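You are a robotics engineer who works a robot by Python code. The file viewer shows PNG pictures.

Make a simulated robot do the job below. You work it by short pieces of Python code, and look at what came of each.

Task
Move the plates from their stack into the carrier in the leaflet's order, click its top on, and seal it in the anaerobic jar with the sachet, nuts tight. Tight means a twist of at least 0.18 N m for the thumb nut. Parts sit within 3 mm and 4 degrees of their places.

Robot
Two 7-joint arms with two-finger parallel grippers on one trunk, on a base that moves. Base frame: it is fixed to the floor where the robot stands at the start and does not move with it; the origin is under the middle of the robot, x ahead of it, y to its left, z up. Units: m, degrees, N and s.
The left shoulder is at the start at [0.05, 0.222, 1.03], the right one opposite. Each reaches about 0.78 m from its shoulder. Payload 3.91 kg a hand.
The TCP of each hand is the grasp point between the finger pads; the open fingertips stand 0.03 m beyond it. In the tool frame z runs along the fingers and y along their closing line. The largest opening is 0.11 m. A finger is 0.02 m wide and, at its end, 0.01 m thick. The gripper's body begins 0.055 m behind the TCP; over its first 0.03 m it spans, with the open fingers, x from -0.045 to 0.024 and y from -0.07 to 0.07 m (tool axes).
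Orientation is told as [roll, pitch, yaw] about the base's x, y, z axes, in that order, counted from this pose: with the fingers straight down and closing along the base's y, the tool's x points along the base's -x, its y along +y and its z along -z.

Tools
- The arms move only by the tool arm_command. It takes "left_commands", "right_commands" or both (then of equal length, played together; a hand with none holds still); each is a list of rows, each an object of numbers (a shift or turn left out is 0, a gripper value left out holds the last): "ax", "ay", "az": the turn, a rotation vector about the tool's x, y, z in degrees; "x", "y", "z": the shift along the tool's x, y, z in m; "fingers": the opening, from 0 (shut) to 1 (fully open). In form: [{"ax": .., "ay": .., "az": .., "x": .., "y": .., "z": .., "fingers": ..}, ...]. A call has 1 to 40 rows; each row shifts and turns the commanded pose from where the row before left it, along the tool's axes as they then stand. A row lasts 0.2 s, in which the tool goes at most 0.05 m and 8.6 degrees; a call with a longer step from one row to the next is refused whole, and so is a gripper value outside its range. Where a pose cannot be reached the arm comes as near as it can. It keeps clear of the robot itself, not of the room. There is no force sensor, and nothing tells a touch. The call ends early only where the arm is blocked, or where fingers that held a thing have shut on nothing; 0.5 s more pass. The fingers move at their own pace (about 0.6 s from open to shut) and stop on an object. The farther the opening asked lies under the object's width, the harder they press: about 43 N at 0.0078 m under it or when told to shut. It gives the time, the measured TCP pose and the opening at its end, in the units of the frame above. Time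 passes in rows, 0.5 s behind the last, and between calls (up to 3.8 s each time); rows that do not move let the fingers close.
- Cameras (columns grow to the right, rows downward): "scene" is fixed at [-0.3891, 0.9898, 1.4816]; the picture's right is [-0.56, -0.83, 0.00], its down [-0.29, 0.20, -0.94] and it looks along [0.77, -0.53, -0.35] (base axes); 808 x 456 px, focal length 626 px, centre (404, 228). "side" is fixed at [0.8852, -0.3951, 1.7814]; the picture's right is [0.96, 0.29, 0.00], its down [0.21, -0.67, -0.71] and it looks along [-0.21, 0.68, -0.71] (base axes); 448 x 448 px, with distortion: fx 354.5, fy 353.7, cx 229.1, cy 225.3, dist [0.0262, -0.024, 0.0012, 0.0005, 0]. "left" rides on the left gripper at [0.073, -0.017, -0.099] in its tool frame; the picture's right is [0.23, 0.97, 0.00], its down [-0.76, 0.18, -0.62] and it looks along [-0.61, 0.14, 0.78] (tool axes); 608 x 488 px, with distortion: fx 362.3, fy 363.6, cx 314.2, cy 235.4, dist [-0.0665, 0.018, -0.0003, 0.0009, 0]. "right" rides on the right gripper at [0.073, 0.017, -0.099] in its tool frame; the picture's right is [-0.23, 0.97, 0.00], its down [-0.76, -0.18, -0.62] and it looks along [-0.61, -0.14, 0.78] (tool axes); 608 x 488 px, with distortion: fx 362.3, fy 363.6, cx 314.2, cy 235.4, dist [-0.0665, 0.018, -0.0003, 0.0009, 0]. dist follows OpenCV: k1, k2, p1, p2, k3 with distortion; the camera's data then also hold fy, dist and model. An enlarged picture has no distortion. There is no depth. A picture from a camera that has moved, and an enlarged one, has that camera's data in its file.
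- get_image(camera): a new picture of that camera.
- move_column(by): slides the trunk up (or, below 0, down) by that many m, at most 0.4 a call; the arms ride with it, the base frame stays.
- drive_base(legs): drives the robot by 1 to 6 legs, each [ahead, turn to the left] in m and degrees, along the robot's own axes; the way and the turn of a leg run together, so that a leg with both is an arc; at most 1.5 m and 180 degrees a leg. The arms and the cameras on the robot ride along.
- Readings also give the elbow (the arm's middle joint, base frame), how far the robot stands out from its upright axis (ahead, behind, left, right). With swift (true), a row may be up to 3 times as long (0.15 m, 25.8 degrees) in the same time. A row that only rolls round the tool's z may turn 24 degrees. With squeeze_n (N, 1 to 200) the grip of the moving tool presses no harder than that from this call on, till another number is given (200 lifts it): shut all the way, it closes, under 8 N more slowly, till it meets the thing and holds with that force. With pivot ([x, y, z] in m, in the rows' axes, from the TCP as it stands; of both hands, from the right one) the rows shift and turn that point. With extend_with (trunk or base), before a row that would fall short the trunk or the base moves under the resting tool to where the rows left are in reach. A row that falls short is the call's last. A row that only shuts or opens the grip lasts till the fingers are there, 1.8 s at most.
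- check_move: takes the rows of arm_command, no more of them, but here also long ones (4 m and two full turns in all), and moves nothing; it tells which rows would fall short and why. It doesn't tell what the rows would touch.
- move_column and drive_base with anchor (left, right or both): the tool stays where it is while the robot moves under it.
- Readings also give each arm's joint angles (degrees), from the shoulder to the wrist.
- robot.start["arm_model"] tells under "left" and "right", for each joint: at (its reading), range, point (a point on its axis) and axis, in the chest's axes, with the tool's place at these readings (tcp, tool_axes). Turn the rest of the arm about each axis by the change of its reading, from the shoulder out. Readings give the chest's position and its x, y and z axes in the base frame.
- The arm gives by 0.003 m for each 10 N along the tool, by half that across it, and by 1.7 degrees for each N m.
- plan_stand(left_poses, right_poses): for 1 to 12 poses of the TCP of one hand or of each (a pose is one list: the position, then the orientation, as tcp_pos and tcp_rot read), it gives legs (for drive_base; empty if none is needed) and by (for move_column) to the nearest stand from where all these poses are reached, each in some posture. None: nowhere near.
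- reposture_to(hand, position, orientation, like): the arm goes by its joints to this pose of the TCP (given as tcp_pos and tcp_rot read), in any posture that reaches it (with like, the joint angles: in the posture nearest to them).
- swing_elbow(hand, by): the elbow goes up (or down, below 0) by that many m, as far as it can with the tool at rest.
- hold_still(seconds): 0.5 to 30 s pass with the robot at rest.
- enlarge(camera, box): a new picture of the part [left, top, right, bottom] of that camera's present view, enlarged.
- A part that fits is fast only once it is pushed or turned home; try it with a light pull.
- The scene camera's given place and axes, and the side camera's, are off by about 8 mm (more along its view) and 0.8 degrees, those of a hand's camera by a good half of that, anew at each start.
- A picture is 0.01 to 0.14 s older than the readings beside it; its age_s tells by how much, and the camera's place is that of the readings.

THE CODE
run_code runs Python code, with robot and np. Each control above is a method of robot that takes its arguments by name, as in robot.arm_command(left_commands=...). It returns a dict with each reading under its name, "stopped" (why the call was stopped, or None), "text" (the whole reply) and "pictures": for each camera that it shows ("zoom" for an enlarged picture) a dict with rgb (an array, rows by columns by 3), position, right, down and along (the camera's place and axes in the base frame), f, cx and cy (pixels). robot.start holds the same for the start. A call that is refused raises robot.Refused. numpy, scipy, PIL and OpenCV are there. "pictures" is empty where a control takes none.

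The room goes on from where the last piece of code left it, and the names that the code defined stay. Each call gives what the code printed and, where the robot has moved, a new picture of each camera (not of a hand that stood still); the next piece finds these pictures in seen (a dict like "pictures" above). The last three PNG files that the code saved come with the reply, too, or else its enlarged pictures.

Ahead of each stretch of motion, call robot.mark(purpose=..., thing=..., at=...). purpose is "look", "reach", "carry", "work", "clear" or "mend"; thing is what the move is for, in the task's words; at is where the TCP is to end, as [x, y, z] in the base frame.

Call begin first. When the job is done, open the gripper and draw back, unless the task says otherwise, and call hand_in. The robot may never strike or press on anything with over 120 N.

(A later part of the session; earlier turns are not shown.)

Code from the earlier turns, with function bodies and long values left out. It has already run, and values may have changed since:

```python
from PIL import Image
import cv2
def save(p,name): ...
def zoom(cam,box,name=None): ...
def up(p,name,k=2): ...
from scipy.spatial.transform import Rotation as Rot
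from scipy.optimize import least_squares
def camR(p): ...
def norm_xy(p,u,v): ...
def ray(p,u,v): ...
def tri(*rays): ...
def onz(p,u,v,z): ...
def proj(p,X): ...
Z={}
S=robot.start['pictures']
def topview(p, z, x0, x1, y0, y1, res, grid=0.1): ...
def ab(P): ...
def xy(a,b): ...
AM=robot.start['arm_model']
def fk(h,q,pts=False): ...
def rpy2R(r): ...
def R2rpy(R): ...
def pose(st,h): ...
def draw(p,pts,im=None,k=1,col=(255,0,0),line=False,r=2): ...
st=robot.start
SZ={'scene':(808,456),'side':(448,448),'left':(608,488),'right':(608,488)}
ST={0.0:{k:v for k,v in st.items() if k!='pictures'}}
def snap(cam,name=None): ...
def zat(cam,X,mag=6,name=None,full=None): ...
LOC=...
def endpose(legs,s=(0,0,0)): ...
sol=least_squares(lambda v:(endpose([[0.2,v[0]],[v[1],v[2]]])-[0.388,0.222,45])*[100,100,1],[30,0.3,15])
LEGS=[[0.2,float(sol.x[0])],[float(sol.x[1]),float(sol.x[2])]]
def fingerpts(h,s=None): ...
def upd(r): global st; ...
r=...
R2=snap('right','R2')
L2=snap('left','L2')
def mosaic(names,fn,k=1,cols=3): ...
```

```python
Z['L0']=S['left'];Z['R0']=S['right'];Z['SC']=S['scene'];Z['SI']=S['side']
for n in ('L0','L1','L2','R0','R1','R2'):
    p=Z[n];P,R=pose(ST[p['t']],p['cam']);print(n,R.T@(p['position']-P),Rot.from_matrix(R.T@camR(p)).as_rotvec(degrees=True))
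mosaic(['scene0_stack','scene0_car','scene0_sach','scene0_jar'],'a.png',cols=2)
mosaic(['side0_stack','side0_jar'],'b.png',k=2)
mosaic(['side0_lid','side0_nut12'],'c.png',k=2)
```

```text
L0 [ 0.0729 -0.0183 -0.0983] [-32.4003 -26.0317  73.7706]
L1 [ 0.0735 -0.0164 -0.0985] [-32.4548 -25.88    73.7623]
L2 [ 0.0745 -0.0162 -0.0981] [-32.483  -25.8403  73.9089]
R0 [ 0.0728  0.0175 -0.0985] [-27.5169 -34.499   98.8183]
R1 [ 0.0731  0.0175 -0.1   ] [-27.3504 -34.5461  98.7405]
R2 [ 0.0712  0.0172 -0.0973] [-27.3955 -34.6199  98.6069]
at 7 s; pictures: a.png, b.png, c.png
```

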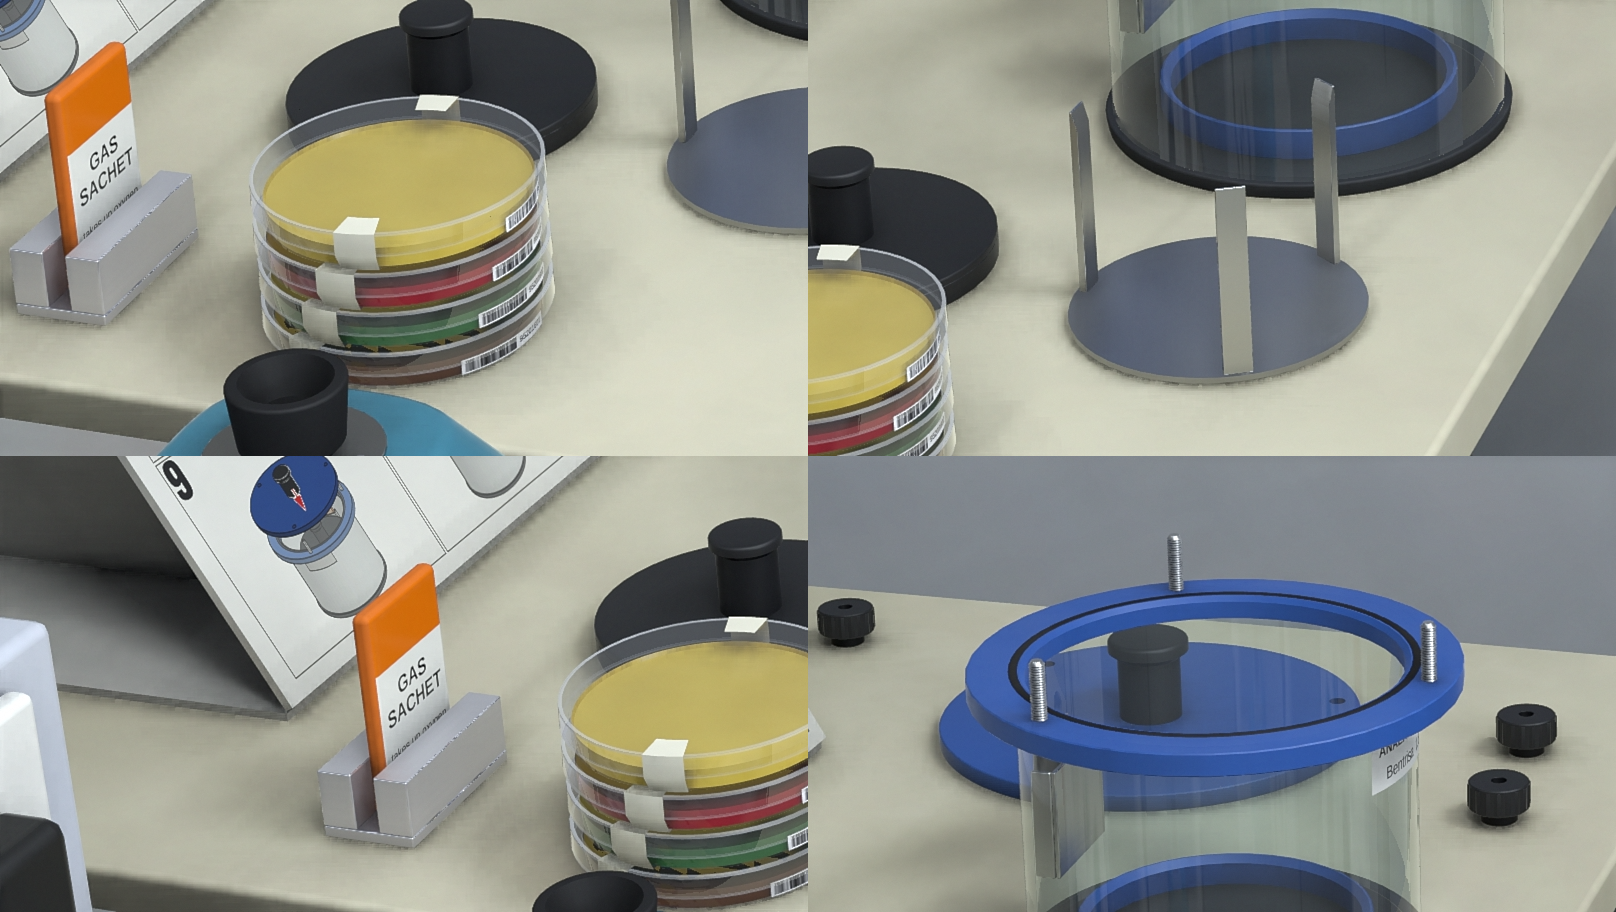

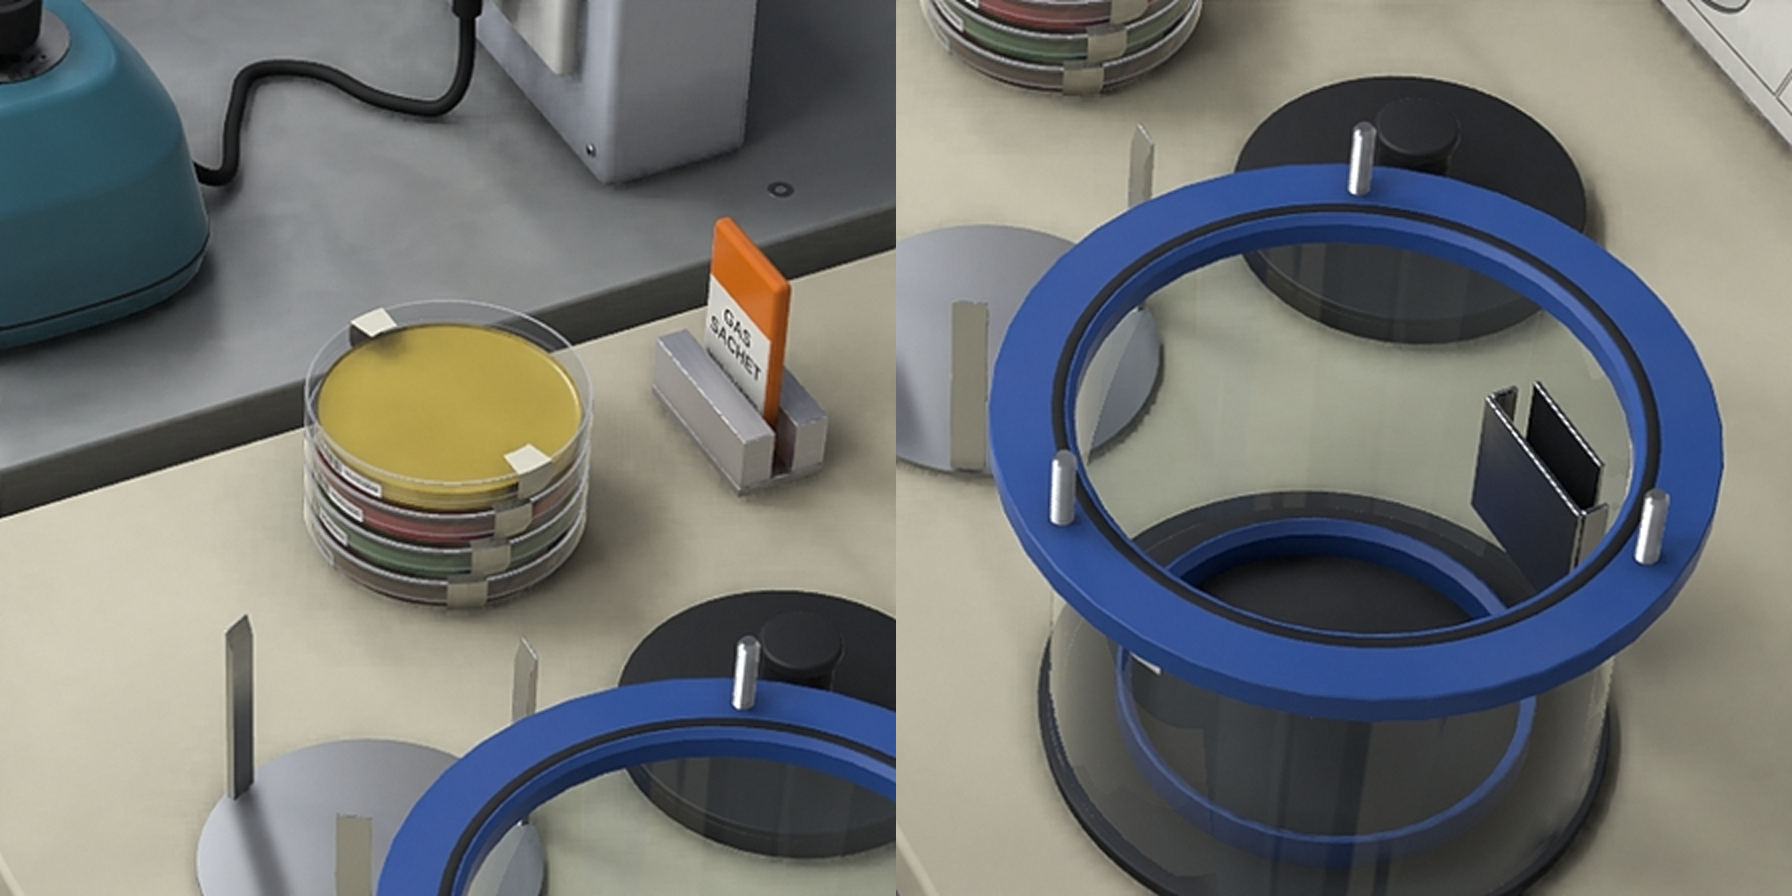

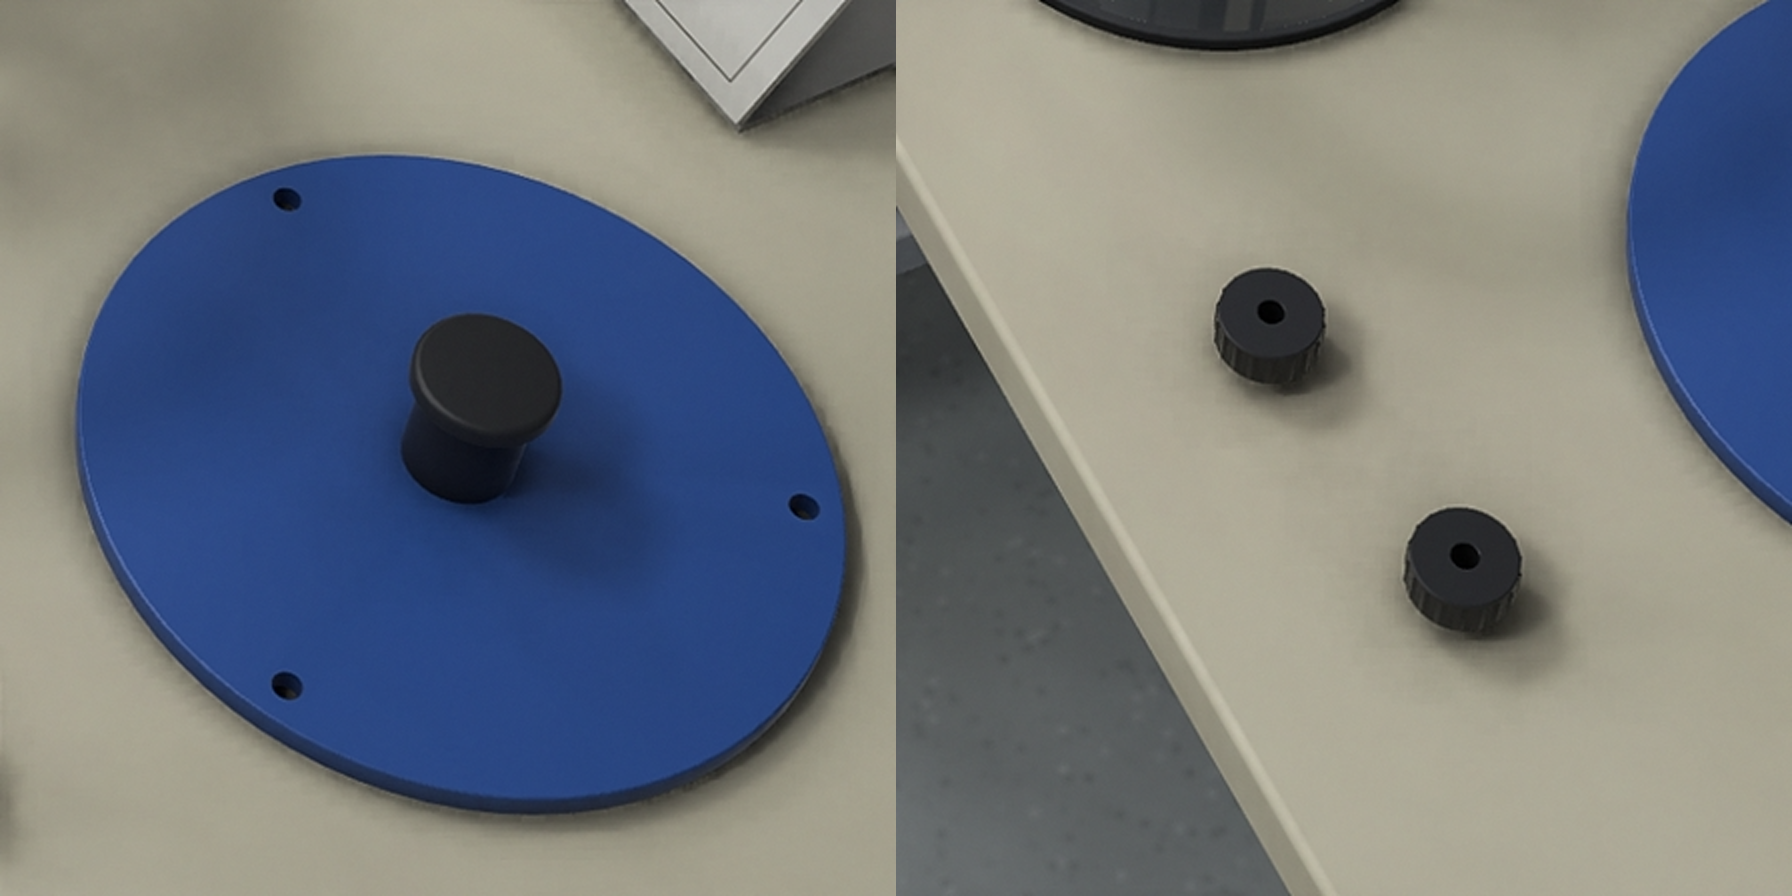

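```python
from scipy.sparse import lil_matrix
OBS=[]   # (point name, picture name, u, v, sigma px)
def ob(name,*a,s=1.2):
    for n,u,v in a: OBS.append((name,n,u,v,s))
sj=lambda u,v:('side0_jar',(u-896)/2,v/2); cj=lambda u,v:('scene0_jar',u-808,v-456); ss=lambda u,v:('side0_stack',u/2,v/2); cs=lambda u,v:('scene0_sach',u,v-456); cc=lambda u,v:('scene0_car',u-808,v)
ob('studA',('R2_pocket',569,336),cj(1037,660),sj(1364,129),s=1.5)
ob('studB',('R2_nut1',403,224),cj(1428,622),sj(1063,456),s=1.5)
ob('studC',('R2_lid',261,247),cj(1174,536),sj(1658,495),s=1.5)
ob('nut1',('R2_nut1',115,291),cj(1499,781),('side0_nut12',375/2,156))
ob('nut2',cj(1526,714),('side0_nut12',569/2,278))
ob('nut3',('R2_nut3',304,277),cj(845,607),('si3',414,201.5))
ob('H2',('side0_lid',402,253.5),cj(1049,664),('R2_lid',216,381))
ob('H3',('side0_lid',143.5,343),cj(1337,701),('R2_lid',37,117))
ob('tp1',('R2_stack',435,265),('L2_stack',365,314),('scene0_stack',379,219),ss(372,336),('l1',438,329))
ob('tp2',('R2_stack',441,299),('L2_stack',374,344),('scene0_stack',347,217),ss(398,325),('l1',456,348))
ob('tp3',('R2_stack',201,341),('L2_stack',122,288),('scene0_stack',445,110),ss(504,456))
ob('tp4',('R2_stack',208,372),('L2_stack',133,319),('scene0_stack',415,109),ss(530,444))
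ob('post1',cc(1230,187),('R2_car',440,161),('l2',362.5,322.5),ss(236.5,624.5),s=1.5)
ob('post2',cc(1325,81.5),('R2_car',153,201),sj(970,302),s=1.5)
ob('post3',cc(1075.5,105.5),('R2_top',239,39),sj(1146.5,133),s=1.5)
ob('ho1',('R2_sach',161,221),cs(501,696),ss(743,444),s=1.5)
ob('ho2',('R2_sach',410,182),cs(412,785),ss(658,338),s=1.5)
ob('pk1',('R2_pocket',235,320),sj(1582,515),s=1.5);ob('pk2',('R2_pocket',451,286),sj(1488,397),s=1.5)
ob('pk3',('R2_pocket',273,374),sj(1602,465),s=1.5);ob('pk4',('R2_pocket',424,351),sj(1536,383),s=1.5)
lf=lambda u,v:('leftf1',(u-912)/1.5,v/1.5); lv=lambda u,v:('L2_vort',u-1216,v-486)
ob('vl1',lv(1509,528),lf(1362,166));ob('vl2',lv(1666,573),lf(1540,100));ob('vl3',lv(1654,605),lf(1568,153));ob('vl4',lv(1501,563),lf(1397,214))
ob('vcup',lv(1526,801),lf(1597,417),('scene0_stack',286,377),s=2)
ob('scr1',lf(1121,55),('L2',179,3),('SC',348.5,386.5),('sl',86.5,58.5))
ob('scr2',ss(780,189),('R2',465,219))
ob('leafBL',('R2_leaf',523,129),cs(297,678))
FOB=[] # hand, sx, sy, picture,u,v
def fo(h,n,*a,k=1,off=0,s=1.5):
    for sx,sy,u,v in a: FOB.append((h,sx,sy,n,(u-off)/k,v/k,s))
fo('left','leftf0',(1,-1,581,84),(-1,-1,583,248),k=1.5);fo('left','leftf1',(1,1,1214,78),(-1,1,1139,213),k=1.5,off=912)
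fo('right','rightf0',(1,-1,597,68),(-1,-1,673,210),k=1.5);fo('right','rightf1',(1,1,1155,69),(-1,1,1150,243),k=1.5,off=912)
fo('left','side0_lh',(1,1,516,451),(-1,1,581,462),(-1,-1,355,704),k=2);fo('right','side0_rh',(1,1,1487,392),(-1,1,1572,410),(-1,-1,1198,824),k=2,off=896)
fo('left','scene0_lh',(-1,-1,565,291),(1,-1,619,309),s=2);fo('right','scene0_rh',(-1,-1,1325,290),(1,-1,1376,301),off=808,s=2);fo('left','scene2_lh',(-1,-1,459,250),(1,-1,516,254),s=2)
COB=[] # circle name, picture, array of uv, sigma
MOUNT0={'left':(np.array([0.073,-0.017,-0.099]),Rot.from_rotvec([-32.446,-25.917,73.81],degrees=True).as_matrix()),
        'right':(np.array([0.073,0.017,-0.099]),Rot.from_rotvec([-27.42,-34.555,98.72],degrees=True).as_matrix())}
PAR={}
def rv(v): return cv2.Rodrigues(np.asarray(v,float))[0]
def toolpose(h,t,par=None):
    par=par or PAR;P,R=pose(ST[t],h);d=par.get(('T',h,t))
    return (P,R) if d is None else (P+d[:3],rv(d[3:])@R)
def campose(p,par=None):
    par=par or PAR;c=p['cam'];d=par.get(('C',c),np.zeros(6))
    if c in('scene','side'): return S[c]['position']+d[:3],rv(d[3:])@RC0[c]
    P,R=toolpose(c,p['t'],par);m,M=MOUNT0[c];return P+R@(m+d[:3]),R@rv(d[3:])@M
RC0={c:camR(S[c]) for c in('scene','side')}
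def fix(p):
    if isinstance(p,str):p=Z[p]
    if p['cam'] in MOUNT0 and ('T',p['cam'],p['t']) not in PAR: fuse(p)
    o,R=campose(p);q=dict(p);q.update(position=o,right=R[:,0],down=R[:,1],along=R[:,2]);return q
def fuse(p):
    h=p['cam'];g=PAR.get(('G',h),np.zeros(6));m,M=MOUNT0[h];P,R=pose(ST[p['t']],h)
    R2_=camR(p)@(rv(g[3:])@M).T;w=0.5*cv2.Rodrigues(R2_@R.T)[0].ravel();P2=p['position']-rv(w)@R@(m+g[:3])
    PAR[('T',h,p['t'])]=np.r_[0.5*(P2-P),w]
EXTRA=[]
def BA(verbose=True,iters=8):
    F=[]
    def need(k,v):
        if k not in PAR: PAR[k]=np.array(v,float)
    for c in SZ:
        need(('C',c),np.zeros(6));sg=np.r_[[0.007]*3,[np.radians(0.6)]*3] if c in RC0 else np.r_[[0.003]*3,[np.radians(0.35)]*3]
        F.append(('prior',[('C',c)],lambda par,c=c,sg=sg:par[('C',c)]/sg))
    for h in MOUNT0:
        need(('G',h),np.zeros(6));F.append(('prior',[('G',h)],lambda par,h=h:par[('G',h)]/np.r_[[0.0003]*3,[0.002]*3]))
    need('fing',[0.01,0,0.03]);F.append(('prior',['fing'],lambda par:(par['fing']-[0.01,0,0.029])/[0.002,0.001,0.003]))
    used={}
    def keys(n):
        p=Z[n];k=[('C',p['cam'])]
        if p['cam'] in MOUNT0: k.append(('T',p['cam'],p['t']));used[k[-1]]=1
        return k
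    def cam_xy(par,p,X):
        o,R=campose(p,par);c=(X-o)@R;return c[:2]/c[2]
    for nm in set(o[0] for o in OBS):
        if ('P',nm) not in PAR: PAR[('P',nm)]=tri(*[ray(fix(n),u,v) for a,n,u,v,s in OBS if a==nm])[0]
    for nm,n,u,v,s in OBS:
        p=Z[n];m=np.array(norm_xy(p,u,v))
        F.append(((nm,n),keys(n)+[('P',nm)],lambda par,p=p,m=m,nm=nm,s=s:(cam_xy(par,p,par[('P',nm)])-m)*p['f']/s))
    for h,sx,sy,n,u,v,s in FOB:
        p=Z[n];m=np.array(norm_xy(p,u,v));k=('T',h,p['t']);used[k]=1
        def f(par,p=p,m=m,h=h,sx=sx,sy=sy,s=s):
            P,R=toolpose(h,p['t'],par);g=par['fing'];X=P+R@np.array([sx*g[0],sy*(ST[p['t']][h+'_opening']/2+g[1]),g[2]])
            return (cam_xy(par,p,X)-m)*p['f']/s
        F.append((('finger',n),list(set(keys(n)+[k,'fing'])),f))
    for nm,n,uv,s in COB:
        p=Z[n];m=np.array([list(norm_xy(p,*w))+[1] for w in uv])
        def f(par,p=p,m=m,nm=nm,s=s):
            o,R=campose(p,par);return circres(o,R,m,par[('O',nm)])*p['f']/s
        F.append(((nm,n),keys(n)+[('O',nm)],f))
    for e in EXTRA:
        F.append(e)
        for k in e[1]:
            if k[0]=='T':used[k]=1
    sgp=np.r_[[0.0006]*3,[np.radians(0.06)]*3]
    for k in used:
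        need(k,np.zeros(6));_,h,t=k
        F.append((('tcp',h,t),[k],lambda par,k=k:par[k]/sgp))
        ps=[p for p in Z.values() if p.get('cam')==h and p.get('t')==t]
        if ps:
            def f(par,h=h,t=t,o=ps[-1]['position'],Rc=camR(ps[-1])):
                P,R=toolpose(h,t,par);g=par[('G',h)];m,M=MOUNT0[h]
                return np.r_[P+R@(m+g[:3])-o,logR(R@rv(g[3:])@M@Rc.T)]/sgp
            F.append((('camread',h,t),[k,('G',h)],f))
    ks=[];idx={};n=0
    for _,kk,_f in F:
        for k in kk:
            if k not in idx: idx[k]=n;n+=len(PAR[k]);ks.append(k)
    for it in range(iters):
        H=np.eye(n)*1e-3;g=np.zeros(n);tot=0;bad=[];cnt=0
        for nm,kk,f in F:
            r=f(PAR);J=[];ii=[]
            for k in kk:
                for j in range(len(PAR[k])):
                    PAR[k][j]+=1e-6;J.append((f(PAR)-r)/1e-6);PAR[k][j]-=1e-6;ii.append(idx[k]+j)
            J=np.array(J).T;w=np.ones(len(r)) if nm=='prior' else 1/(1+(r/2.5)**2)
            H[np.ix_(ii,ii)]+=J.T@(J*w[:,None]);g[ii]+=J.T@(w*r);tot+=r@r;cnt+=len(r)
            if np.abs(r).max()>2.5:bad.append((nm,np.round(np.abs(r).max(),1)))
        d=-np.linalg.solve(H,g)
        for k in ks: PAR[k]=PAR[k]+d[idx[k]:idx[k]+len(PAR[k])]
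        if np.abs(d).max()<1e-5:break
    global SIG
    sd=np.sqrt(np.diag(np.linalg.inv(H)));SIG={k:sd[idx[k]:idx[k]+len(PAR[k])] for k in ks}
    print('chi2',round(tot,1),'dof',cnt-n,'bad',bad)
    if verbose:
        for k in ks:
            if k[0] in 'CPOf': print(k,PAR[k],np.round(SIG[k]*1000,1))
def logR(R): return Rot.from_matrix(R).as_rotvec()
def circres(o,R,m,c):
    # signed distance (normalised image units) of rays m from a level circle c=(x,y,z,r)
    d=m@R.T;s=(c[2]-o[2])/d[:,2];X=o+d*s[:,None];e=X[:,:2]-c[:2];L=np.linalg.norm(e,axis=1);u=e/L[:,None]
    Q=np.c_[c[:2]+c[3]*u,np.full(len(u),c[2])];T=np.c_[-u[:,1],u[:,0],np.zeros(len(u))]
    l=np.cross((Q-o)@R,T@R);return (l*m).sum(1)/np.hypot(l[:,0],l[:,1])
for k in('sb','sl','sr'):Z[k]['cam']='side';Z[k]['t']=0.0
BA()
```

```text
chi2 89.5 dof 145 bad []
('C', 'scene') [ 0.0031 -0.0002 -0.0007  0.0019 -0.0022  0.0061] [1.7 1.4 2.5 1.3 2.  1.4]
('C', 'side') [ 0.0011  0.007  -0.005   0.0029  0.0048 -0.006 ] [2.7 1.3 2.6 1.5 2.4 1.4]
('C', 'left') [ 0.0062 -0.0037 -0.0027 -0.0061 -0.0047 -0.001 ] [0.5 0.3 1.7 1.5 2.2 1.5]
('C', 'right') [ 0.0019 -0.0005  0.0017 -0.0031  0.0015 -0.0092] [0.5 0.4 1.7 2.1 2.6 1.5]
fing [0.0096 0.0008 0.029 ] [0.1 0.2 1.7]
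('P', 'studA') [0.7671 0.4385 1.0046] [0.9 0.7 1.9]
('P', 'studB') [0.7216 0.3007 1.0048] [0.8 0.7 1.9]
('P', 'studC') [0.8638 0.3298 1.004 ] [1.1 0.8 2. ]
('P', 'nut1') [0.8359 0.1954 0.8777] [1.1 0.9 2. ]
('P', 'nut2') [0.8931 0.1439 0.8778] [1.3 1.  2.1]
('P', 'nut3') [1.1917 0.3336 0.8774] [1.9 1.2 2.5]
('P', 'H2') [1.0919 0.2776 0.8679] [1.5 1.1 2.3]
('P', 'H3') [0.9755 0.1913 0.8679] [1.4 1.  2.2]
('P', 'tp1') [0.6071 0.6396 0.9158] [0.8 0.7 1.8]
('P', 'tp2') [0.6135 0.6476 0.9157] [0.8 0.7 1.8]
('P', 'tp3') [0.6629 0.5944 0.9157] [0.9 0.8 1.9]
('P', 'tp4') [0.6697 0.6024 0.9159] [0.9 0.8 1.9]
('P', 'post1') [0.6108 0.4809 0.9317] [0.8 0.6 1.9]
('P', 'post2') [0.6654 0.4144 0.9319] [0.9 0.7 1.9]
('P', 'post3') [0.6958 0.4953 0.9322] [0.8 0.7 1.9]
('P', 'ho1') [0.7276 0.66   0.8838] [1.  0.9 2. ]
('P', 'ho2') [0.6878 0.7038 0.8832] [1. 1. 2.]
('P', 'pk1') [0.8443 0.3774 0.9394] [1.1 0.8 2.1]
('P', 'pk2') [0.8125 0.4131 0.9392] [1.1 0.8 2.1]
('P', 'pk3') [0.8467 0.389  0.9476] [1.1 0.8 2.1]
('P', 'pk4') [0.8246 0.414  0.9474] [1.1 0.8 2.1]
('P', 'vl1') [0.4257 0.6594 0.8815] [1.  0.8 2.3]
('P', 'vl2') [0.3861 0.7036 0.882 ] [1.  1.  2.3]
('P', 'vl3') [0.3906 0.7049 0.9052] [0.9 0.9 2.3]
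('P', 'vl4') [0.4275 0.6639 0.9049] [1.  0.8 2.2]
('P', 'vcup') [0.4513 0.7227 0.9664] [0.9 0.8 1.9]
('P', 'scr1') [0.413  0.5678 0.8604] [1.  0.8 2.2]
('P', 'scr2') [0.7064 0.8256 0.8618] [1.3 3.9 3.7]
('P', 'leafBL') [0.8008 0.7066 0.8719] [1.3 1.1 2.1]
at 7 s; pictures: none, as the robot has not moved
```

```python
from scipy.ndimage import map_coordinates,gaussian_filter1d
def circ(c,a0=0,a1=360,n=120):
    a=np.radians(np.linspace(a0,a1,n));return np.c_[c[0]+c[3]*np.cos(a),c[1]+c[3]*np.sin(a),np.full(n,c[2])]
def edgepts(p,c,a0=0,a1=360,w=6,n=40,mode='edge',pts=None,sg=1.0):
    q=fix(p);X=circ(c,a0,a1,n) if pts is None else pts;uv=proj(q,X);t=np.gradient(uv,axis=0);t/=np.linalg.norm(t,axis=1)[:,None];nn=np.c_[t[:,1],-t[:,0]]
    im=q['rgb'].astype(float);H,W=im.shape[:2];s=np.arange(-w-3,w+3.01,0.25);out=[]
    for u,d,tt in zip(uv,nn,t):
        if not(w+4<u[0]<W-w-4 and w+4<u[1]<H-w-4):continue
        pr=0
        for o in(-1.5,0,1.5):
            L=u+o*tt+s[:,None]*d-0.5;pr=pr+np.array([map_coordinates(im[...,k],[L[:,1],L[:,0]],order=1) for k in range(3)])/3
        if mode=='edge': g=np.linalg.norm(gaussian_filter1d(pr,4*sg,axis=1,order=1),axis=0)
        elif mode=='dark': g=gaussian_filter1d(pr.sum(0),8*sg,order=2)
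        elif mode=='bright': g=-gaussian_filter1d(pr[2],8*sg,order=2)
        g[np.abs(s)>w]=-1e9;i=np.argmax(g)
        if abs(s[i])<w-0.1: out.append(u+s[i]*d)
    return np.array(out)
def fitc(obs,c0,free=(0,1,2,3)):
    c0=np.array(c0,float);free=list(free);D=[]
    for n,uv in obs:
        q=fix(n);D.append((q['position'],camR(q),np.array([list(norm_xy(q,*w))+[1] for w in uv]),q['f']))
    def f(v):
        c=c0.copy();c[free]=v;return np.concatenate([circres(o,R,m,c)*ff for o,R,m,ff in D])
    s=least_squares(f,c0[free],loss='soft_l1',f_scale=0.7,x_scale=1e-3);s=least_squares(f,s.x,loss='cauchy',f_scale=0.7,x_scale=1e-3);c=c0.copy();c[free]=s.x;return c,round(float(np.median(np.abs(s.fun))),2)
def show(n,circs=(),pts=None,k=1,lines=()):
    q=fix(n);im=cv2.resize(q['rgb'],None,fx=k,fy=k,interpolation=cv2.INTER_CUBIC)
    for c in circs:
        for u,v in proj(q,circ(c,n=90))*k:
            if 0<=u<im.shape[1]-1 and 0<=v<im.shape[0]-1: im[int(v-.5):int(v-.5)+2,int(u-.5):int(u-.5)+2]=(255,0,0)
    if pts is not None: draw(q,np.array(pts),im,k,(0,255,0))
    for l in lines: draw(q,np.array(l),im,k,(0,255,255),line=True)
    return im
C={}
C['yel'],e=fitc([('R2_stack',[(293,453),(400,418),(473,300),(175,340),(250,200),(350,168),(440,210)]),('scene0_stack',[(252,186),(544,146),(400,97),(300,122),(440,222),(300,226)]),('side0_stack',[(306/2,390/2),(594/2,394/2),(445/2,300/2),(450/2,482/2)]),('L2_stack',[(84,250),(315,435),(230,414)])],[0.638,0.621,0.9157,0.045]);print(C['yel'],e)
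C['car'],e=fitc([('R2_car',[(316,44),(473,215),(178,200),(300,363),(400,344)]),('scene0_car',[(261,312),(560,298),(400,237),(380,377)]),('l2',[(81,218),(432,215),(260,337),(256,102)])],[0.657,0.463,0.862,0.05]);print(C['car'],e)
C['top'],e=fitc([('R2_top',[(124,258),(505,262),(318,433),(310,89)]),('scene0_stack',[(286,98),(596,72),(500,21),(350,42)]),('side0_jar',[(250,38),(345,97),(171,80)])],[0.767,0.555,0.872,0.053]);print(C['top'],e)
C['tknob'],e=fitc([('R2_top',[(264,320),(360,320),(312,365)]),('scene0_sach',[(708,82),(781,77),(745,62),(745,97)]),('side0_stack',[(760/2,641/2),(842/2,642/2),(801/2,612/2),(801/2,671/2)])],[0.767,0.555,0.898,0.0125]);print(C['tknob'],e)
C['oring'],e=fitc([('R2_jar',[(116,225),(460,310),(230,113),(340,423)]),('scene0_jar',[(204,214),(610,205),(400,138),(400,279)]),('side0_jar',[(164/2,415/2),(757/2,430/2),(460/2,208/2),(460/2,641/2)])],[0.784,0.356,0.982,0.076]);print(C['oring'],e)
C['ring'],e=fitc([('R2_jar',[(268,170),(400,304)]),('scene0_car',[(353,72),(649,66),(500,9),(480,135)]),('side0_jar',[(434/2,518/2),(430/2,843/2)])],[0.78,0.352,0.875,0.055]);print(C['ring'],e)
C['lid'],e=fitc([('side0_lid',[(190,77.5),(39,205),(423,265),(265,400)]),('R2_lid',[(300,406),(436,300),(100,325)]),('scene0_jar',[(132,268),(360,186)])],[1.009,0.267,0.868,0.094]);print(C['lid'],e)
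C['lknob'],e=fitc([('side0_lid',[(206,185),(281,190),(238,157),(247,218)]),('scene0_jar',[(300,184),(380,181),(340,169)]),('R2_lid',[(132,285),(185,329)])],[1.009,0.267,0.904,0.017]);print(C['lknob'],e)
mosaic([show(n,C.values()) for n in('R2_stack','R2_car','R2_top','L2_stack','R2_jar','R2_lid')],'a.png')
y=C['yel']
mosaic([show('scene0_stack',[y-[0,0,0.0142*i,0] for i in range(5)],k=2)],'b.png')
mosaic([show(n,[y-[0,0,0.0142*i,0] for i in range(5)],k=1.5) for n in('l1','L2_stack')],'c.png')
```

```text
[0.6379 0.6207 0.9162 0.0451] 0.86
[0.657  0.4636 0.863  0.0516] 0.34
[0.7665 0.556  0.8695 0.0544] 0.19
[0.7663 0.5558 0.899  0.0131] 0.19
[0.7845 0.3563 0.9818 0.0759] 0.29
[0.7832 0.3566 0.8766 0.0573] 0.28
[1.0087 0.2683 0.8672 0.0937] 0.37
[1.0086 0.2685 0.9032 0.0178] 0.13
at 7 s; pictures: a.png, b.png, c.png
```

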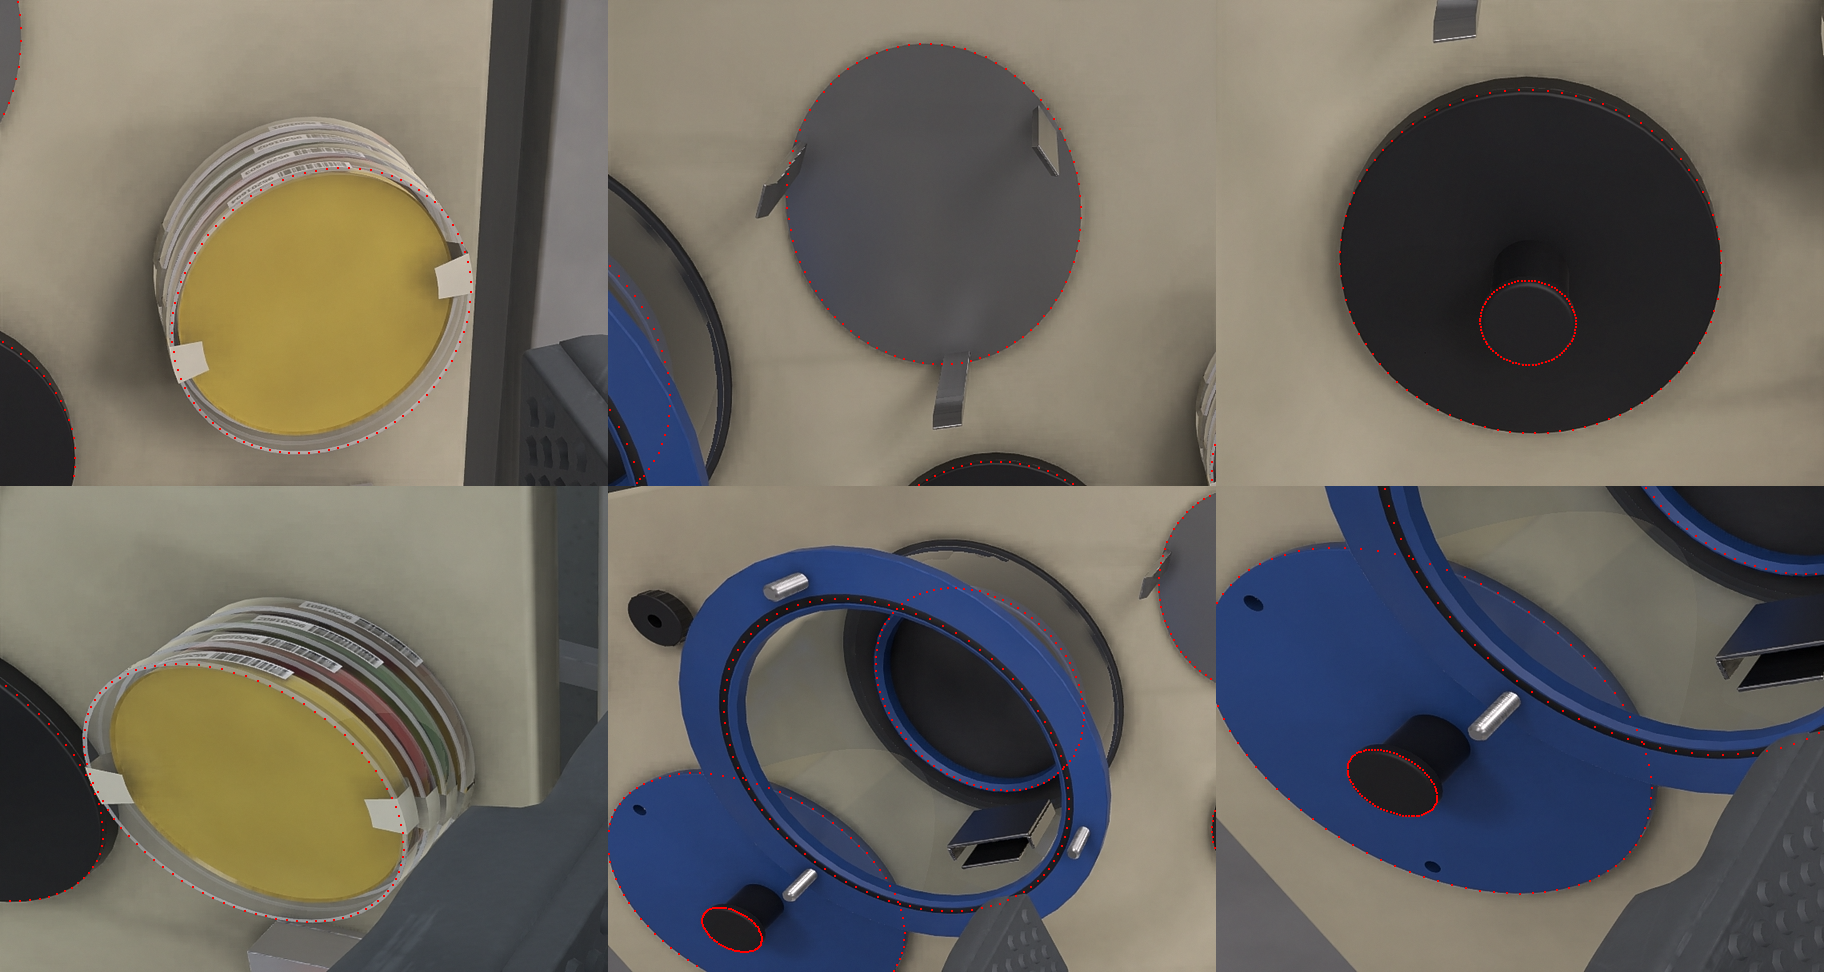

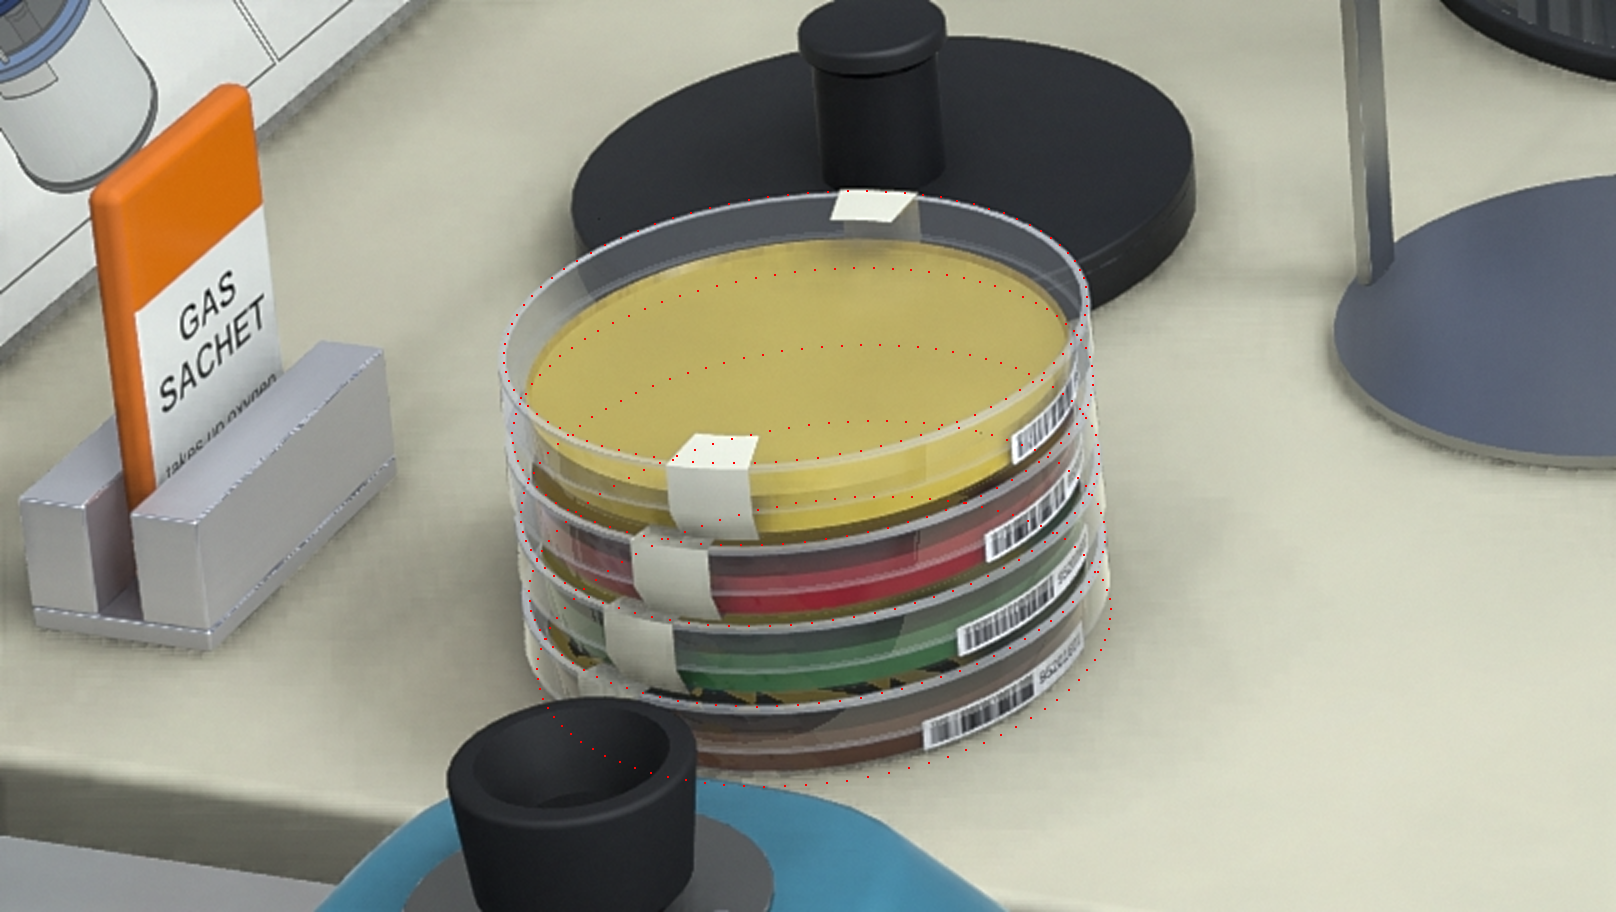

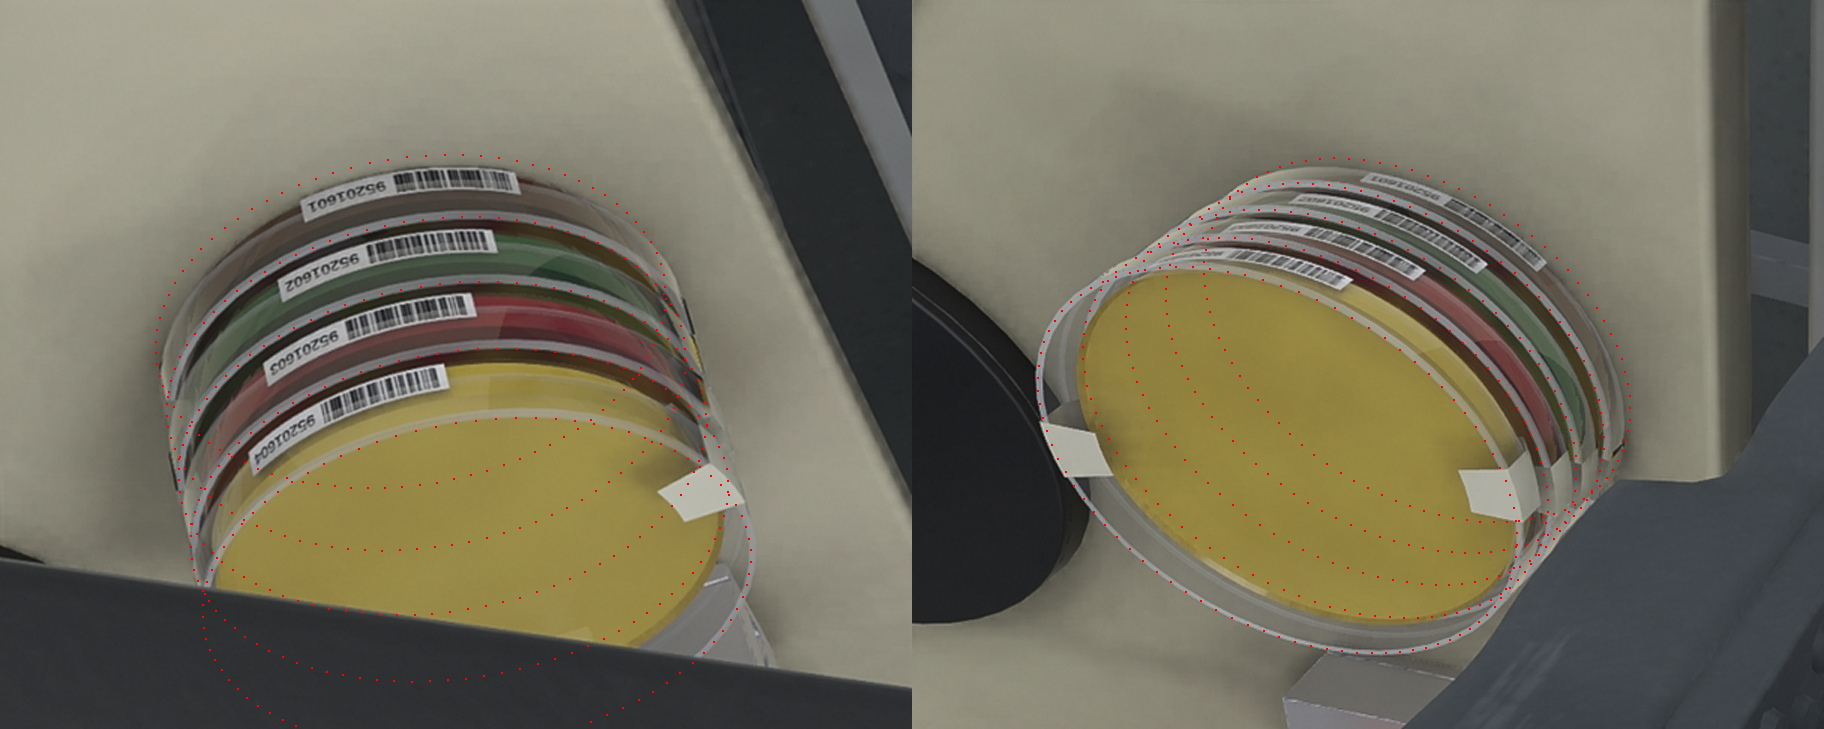

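```python
from scipy.spatial.transform import Slerp
TAB=0.860
def cur(h):
    if ('T',h,st['t']) not in PAR: fuse(snap(h,f"{h}@{st['t']}"))
    return toolpose(h,st['t'])
def asR(o): return rpy2R([0,0,o]) if np.isscalar(o) else (np.array(o) if np.ndim(o)==2 else rpy2R(o))
def dense(P0,R0_,wps,blend=0.04):
    pts=[np.array(P0)]+[np.array(w[0],float) for w in wps];Rs=[R0_]
    for w in wps: Rs.append(Rs[-1] if w[1] is None else asR(w[1]))
    Ls=[max(np.linalg.norm(pts[i+1]-pts[i]),1e-6) for i in range(len(wps))]
    out=[];par=[];last=pts[0];lp=0
    for i in range(1,len(pts)):
        if i<len(pts)-1:
            b=wps[i-1][2] if len(wps[i-1])>2 else blend
            f0=min(b/Ls[i-1],0.5 if i>1 else 0.9);f1=min(b/Ls[i],0.5 if i<len(pts)-2 else 0.9)
            a=pts[i]+(pts[i-1]-pts[i])*f0;c=pts[i]+(pts[i+1]-pts[i])*f1
        else: a=pts[i];f0=0
        for s in np.linspace(0,1,40): out.append(last+(a-last)*s);par.append(lp+(i-f0-lp)*s)
        if i<len(pts)-1:
            for s in np.linspace(0,1,30):
                out.append((1-s)**2*a+2*s*(1-s)*pts[i]+s*s*c);par.append((1-s)**2*(i-f0)+2*s*(1-s)*i+s*s*(i+f1))
            last=c;lp=i+f1
    return np.array(out),np.clip(par,0,len(wps)),Slerp(np.arange(len(Rs)),Rot.from_matrix(Rs))
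def plan(h,wps,v=0.04,w=7.5,n=None,blend=0.04,start=None,ramp=2.0):
    P0,R0_=start or cur(h);X,par,sl=dense(P0,R0_,wps,blend);RR=sl(par)
    cost=np.maximum(np.linalg.norm(np.diff(X,axis=0),axis=1)/v,np.degrees((RR[:-1].inv()*RR[1:]).magnitude())/w)+1e-9
    s=np.r_[0,np.cumsum(cost)]
    rp=min(ramp,max(s[-1],0.5));n=max(n or 0,int(np.ceil(s[-1]+rp)))
    t=np.linspace(0,n,n*50+1);vel=np.clip(np.minimum(t,n-t)/rp,0,1);q=np.r_[0,np.cumsum((vel[1:]+vel[:-1])/2)];q=q[::50]/q[-1]*s[-1]
    return [(np.array([np.interp(a,s,X[:,k]) for k in range(3)]),sl(np.interp(a,s,par)).as_matrix()) for a in q]
def rows(poses,fingers=None,at=0):
    out=[]
    for (P,R),(P2,R2_) in zip(poses[:-1],poses[1:]):
        d=R.T@(P2-P);w=np.degrees(logR(R.T@R2_))
        out.append({k:round(float(x),6) for k,x in zip(('x','y','z','ax','ay','az'),np.r_[d,w])})
    if fingers is not None: out[min(at,len(out)-1)]['fingers']=float(fingers)
    return out
ZERO={'x':0.0}
def brief(r,hs=('left','right')):
    print('t',r['t'],'stopped:',r['stopped'],'chest',r['chest position'])
    for h in hs: print(' ',h,r[h+'_tcp_pos'],r[h+'_tcp_rot'],'open',r[h+'_opening'],'q',r[h+'_joint angles'],'elbow',r[h+'_elbow'])
def pad(L,R):
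    kw={}
    n=max(len(L or []),len(R or []))
    if L: kw['left_commands']=L+[ZERO]*(n-len(L))
    if R: kw['right_commands']=R+[ZERO]*(n-len(R))
    return kw
LOG=[]
def go(L=None,R=None,**k):
    r=upd(robot.arm_command(**pad(L,R),**k));LOG.append((L,R,k,r['t'],r['text']))
    hs=[h for h,x in(('left',L),('right',R)) if x];brief(r,hs)
    for h in hs: P,Rm=cur(h);print('  fused',h,P,R2rpy(Rm))
    return r
def chk(L=None,R=None,**k):
    r=robot.check_move(**pad(L,R),**k);print(r['text']);return r
def AB(a,b,z): return np.r_[xy(a,b),z]
STK=np.array([0.638,0.6208]);CAR=np.array([0.6571,0.4636])
L=rows(plan('left',[([0.58,0.65,1.01],51),([*STK,0.968],51)],blend=0.06));print(len(L));r=chk(L);print(r.keys())
```

```text
12
left hand would fall short: row 10, 11, 12 (row 10: joint 1, 2 at its end (1 is at the shoulder); short by 0.013 m and 0.0 degrees; another posture of the arm reaches the last pose; with extend_with the robot looks for a place from which the rows are in reach)
dict_keys(['stopped', 'text', 'left hand would fall short', 'pictures'])
at 7 s; pictures: scene, side
```

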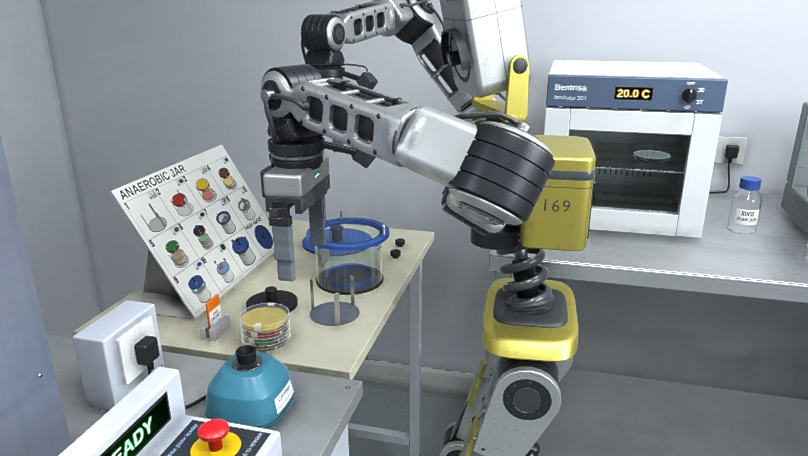

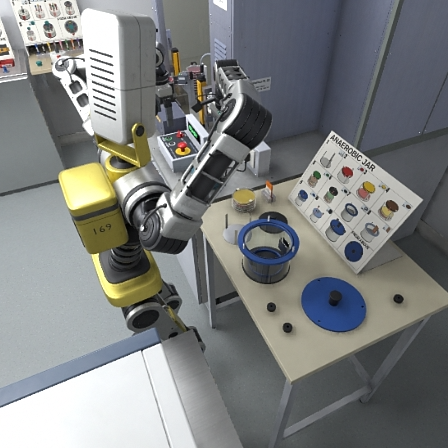

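```python
def chest(s=None):
    s=s or st;U,_,Vt=np.linalg.svd(np.array(s['chest axes']).T);return np.array(s['chest position']),U@Vt
def fkw(h,q,ch=None):
    c,Rc=ch or chest();P,R,o,a=fk(h,q,True);return c+Rc@P,Rc@R,c+o@Rc.T,a@Rc.T
def ik(h,P,R,q0,ez=None,ch=None):
    lo,hi=np.array(AM[h]['range']).T;R=asR(R);q0=np.clip(q0,lo+.1,hi-.1)
    def f(q):
        p,r,o,a=fkw(h,q,ch);return np.r_[(p-P)*100,logR(r@R.T)*30,(q-q0)*0.0005,[] if ez is None else [(o[3,2]-ez)*3]]
    s=least_squares(f,q0,bounds=(lo,hi));return s.x,np.linalg.norm(s.fun[:6])/100
P=np.array([0.585,0.655,1.06])
qL=np.array(st['left_joint angles'])
for ez in(1.15,1.2,1.25,1.3):
    q,e=ik('left',P,51,[80,40,-90,90,90,-90,0],ez);print(ez,q.round(1),round(e,4))
    if ez==1.25:
        QL=q
        for s in np.linspace(0,1,9):
            p,r,o,a=fkw('left',qL+(q-qL)*s);print('   ',ab(p),R2rpy(r).round(0),ab(o[3]))
for nm,h,Pp,y in[('stack','left',[*STK,0.892],40),('car','left',[*CAR,0.9],40),('sach','left',[0.718,0.693,0.945],130),('sach','left',[0.718,0.693,0.945],-50),('pocket','left',[0.832,0.398,1.0],130),('stack','right',[*STK,0.892],40),('car','right',[*CAR,0.9],40),('B','right',[0.7216,0.3007,1.03],40),('jar','right',[0.784,0.356,1.14],40)]:
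    q,e=ik(h,Pp,y,[80,40,-90,90,90,-90,0],1.25);print(nm,h,q.round(1),round(e,4))
```

```text
1.15 [  74.    38.7  -61.   102.8   81.4 -110.8   65.5] 0.0
1.2 [  87.    42.4  -78.2  102.8   90.  -100.    66.3] 0.0
1.25 [100.8  42.9 -96.1 102.8  98.  -89.5  65.6] 0.0
    [0.6873 0.2925 1.1828] [ 0. -0. 45.] [0.4252 0.4005 1.318 ]
    [0.7059 0.2947 1.1562] [-8. -1. 51.] [0.4363 0.4163 1.2733]
    [0.7305 0.2835 1.1295] [-15.   1.  54.] [0.4608 0.4249 1.2343]
    [0.7588 0.2599 1.1063] [-19.   3.  55.] [0.4961 0.4261 1.2047]
    [0.7872 0.2268 1.0882] [-21.   5.  54.] [0.5386 0.4199 1.1873]
    [0.8131 0.1889 1.0754] [-19.   6.  53.] [0.5841 0.4064 1.1838]
    [0.835  0.1515 1.0667] [-15.   6.  52.] [0.6282 0.3863 1.194 ]
    [0.854  0.1203 1.0613] [-9.  4. 51.] [0.6667 0.3601 1.2168]
    [0.8725 0.0999 1.06  ] [-0.  0. 51.] [0.6963 0.3286 1.2498]
1.3 [ 114.3   40.2 -113.8  102.8  106.5  -79.    63.3] 0.0
stack left [ 100.9   20.4 -130.5   91.2  101.7  -53.7   58.4] 0.0
car left [ 100.     4.  -123.7  100.5   95.1  -56.    87. ] 0.0
sach left [ 100.4    9.4 -130.1   58.6  121.4  -64.6  123.3] 0.0
sach left [ 100.2    9.5 -129.7   58.5  120.9  -64.8  -56.5] 0.0
pocket left [ 87.7 -23.  -90.7  47.2  88.2 -88.  155.4] 0.0066
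stack right [  98.6  -23.  -139.6   54.5  133.8  -55.6   64.5] 0.0
car right [ 100.1    9.4 -124.2  104.7   92.3  -56.2   96.3] 0.0
B right [ 104.3   55.5 -102.2  138.9   95.   -83.7   87.1] 0.0
jar right [ 100.3   48.7  -77.5  115.5  105.2 -105.    74.5] 0.0
at 7 s; pictures: none, as the robot has not moved
```

```python
robot.mark(purpose='reach',thing='yellow plate',at=[*STK,0.9345])
P=np.array([0.58,0.67,1.05]);q,e=ik('left',P,51,QL,1.25);print(q,e)
r=upd(robot.reposture_to(hand='left',position=P.tolist(),orientation=[0,0,51],like=q.tolist()));brief(r)
L3=snap('left','L3');zat('left',[*STK,0.91],2.5,'L3_stack',L3);zat('left',LOC['sach'],3,'L3_sach',L3)
if not r['stopped']:
    L=rows(plan('left',[([*STK,1.0],51),([*STK,0.965],51)],blend=0.03));c=chk(L)
    if 'short' not in c['text']: go(L)
```

```text
[101.3437  44.2676 -98.8867 101.6353  97.7371 -87.4725  62.712 ] 4.008840511974264e-08
t 10.1 stopped: None chest [0.3938, 0.2218, 1.2087]
  left [0.5806, 0.6697, 1.0501] [0.1, 0.0, 51.1] open 0.11 q [98.7, 44.2, -95.6, 101.6, 96.1, -89.4, 63.2] elbow [0.2947, 0.7091, 1.2395]
  right [0.6158, 0.4813, 1.2309] [0.1, -0.1, 44.8] open 0.1097 q [142.3, 7.5, -108.8, 91.5, 141.9, -83.1, 71.5] elbow [0.7336, 0.2175, 1.4379]
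every row is in reach
t 11.8 stopped: None chest [0.3939, 0.2217, 1.208]
  left [0.6368, 0.6211, 0.9661] [-0.3, 0.0, 51.0] open 0.11 q [90.1, 31.2, -99.7, 95.8, 89.2, -80.1, 70.8] elbow [0.3619, 0.6998, 1.2065]
  fused left [0.6374 0.621  0.9656] [-0.204   0.0335 51.0782]
at 12 s; pictures: scene, left, side, 107_zoom.png, 108_zoom.png
```

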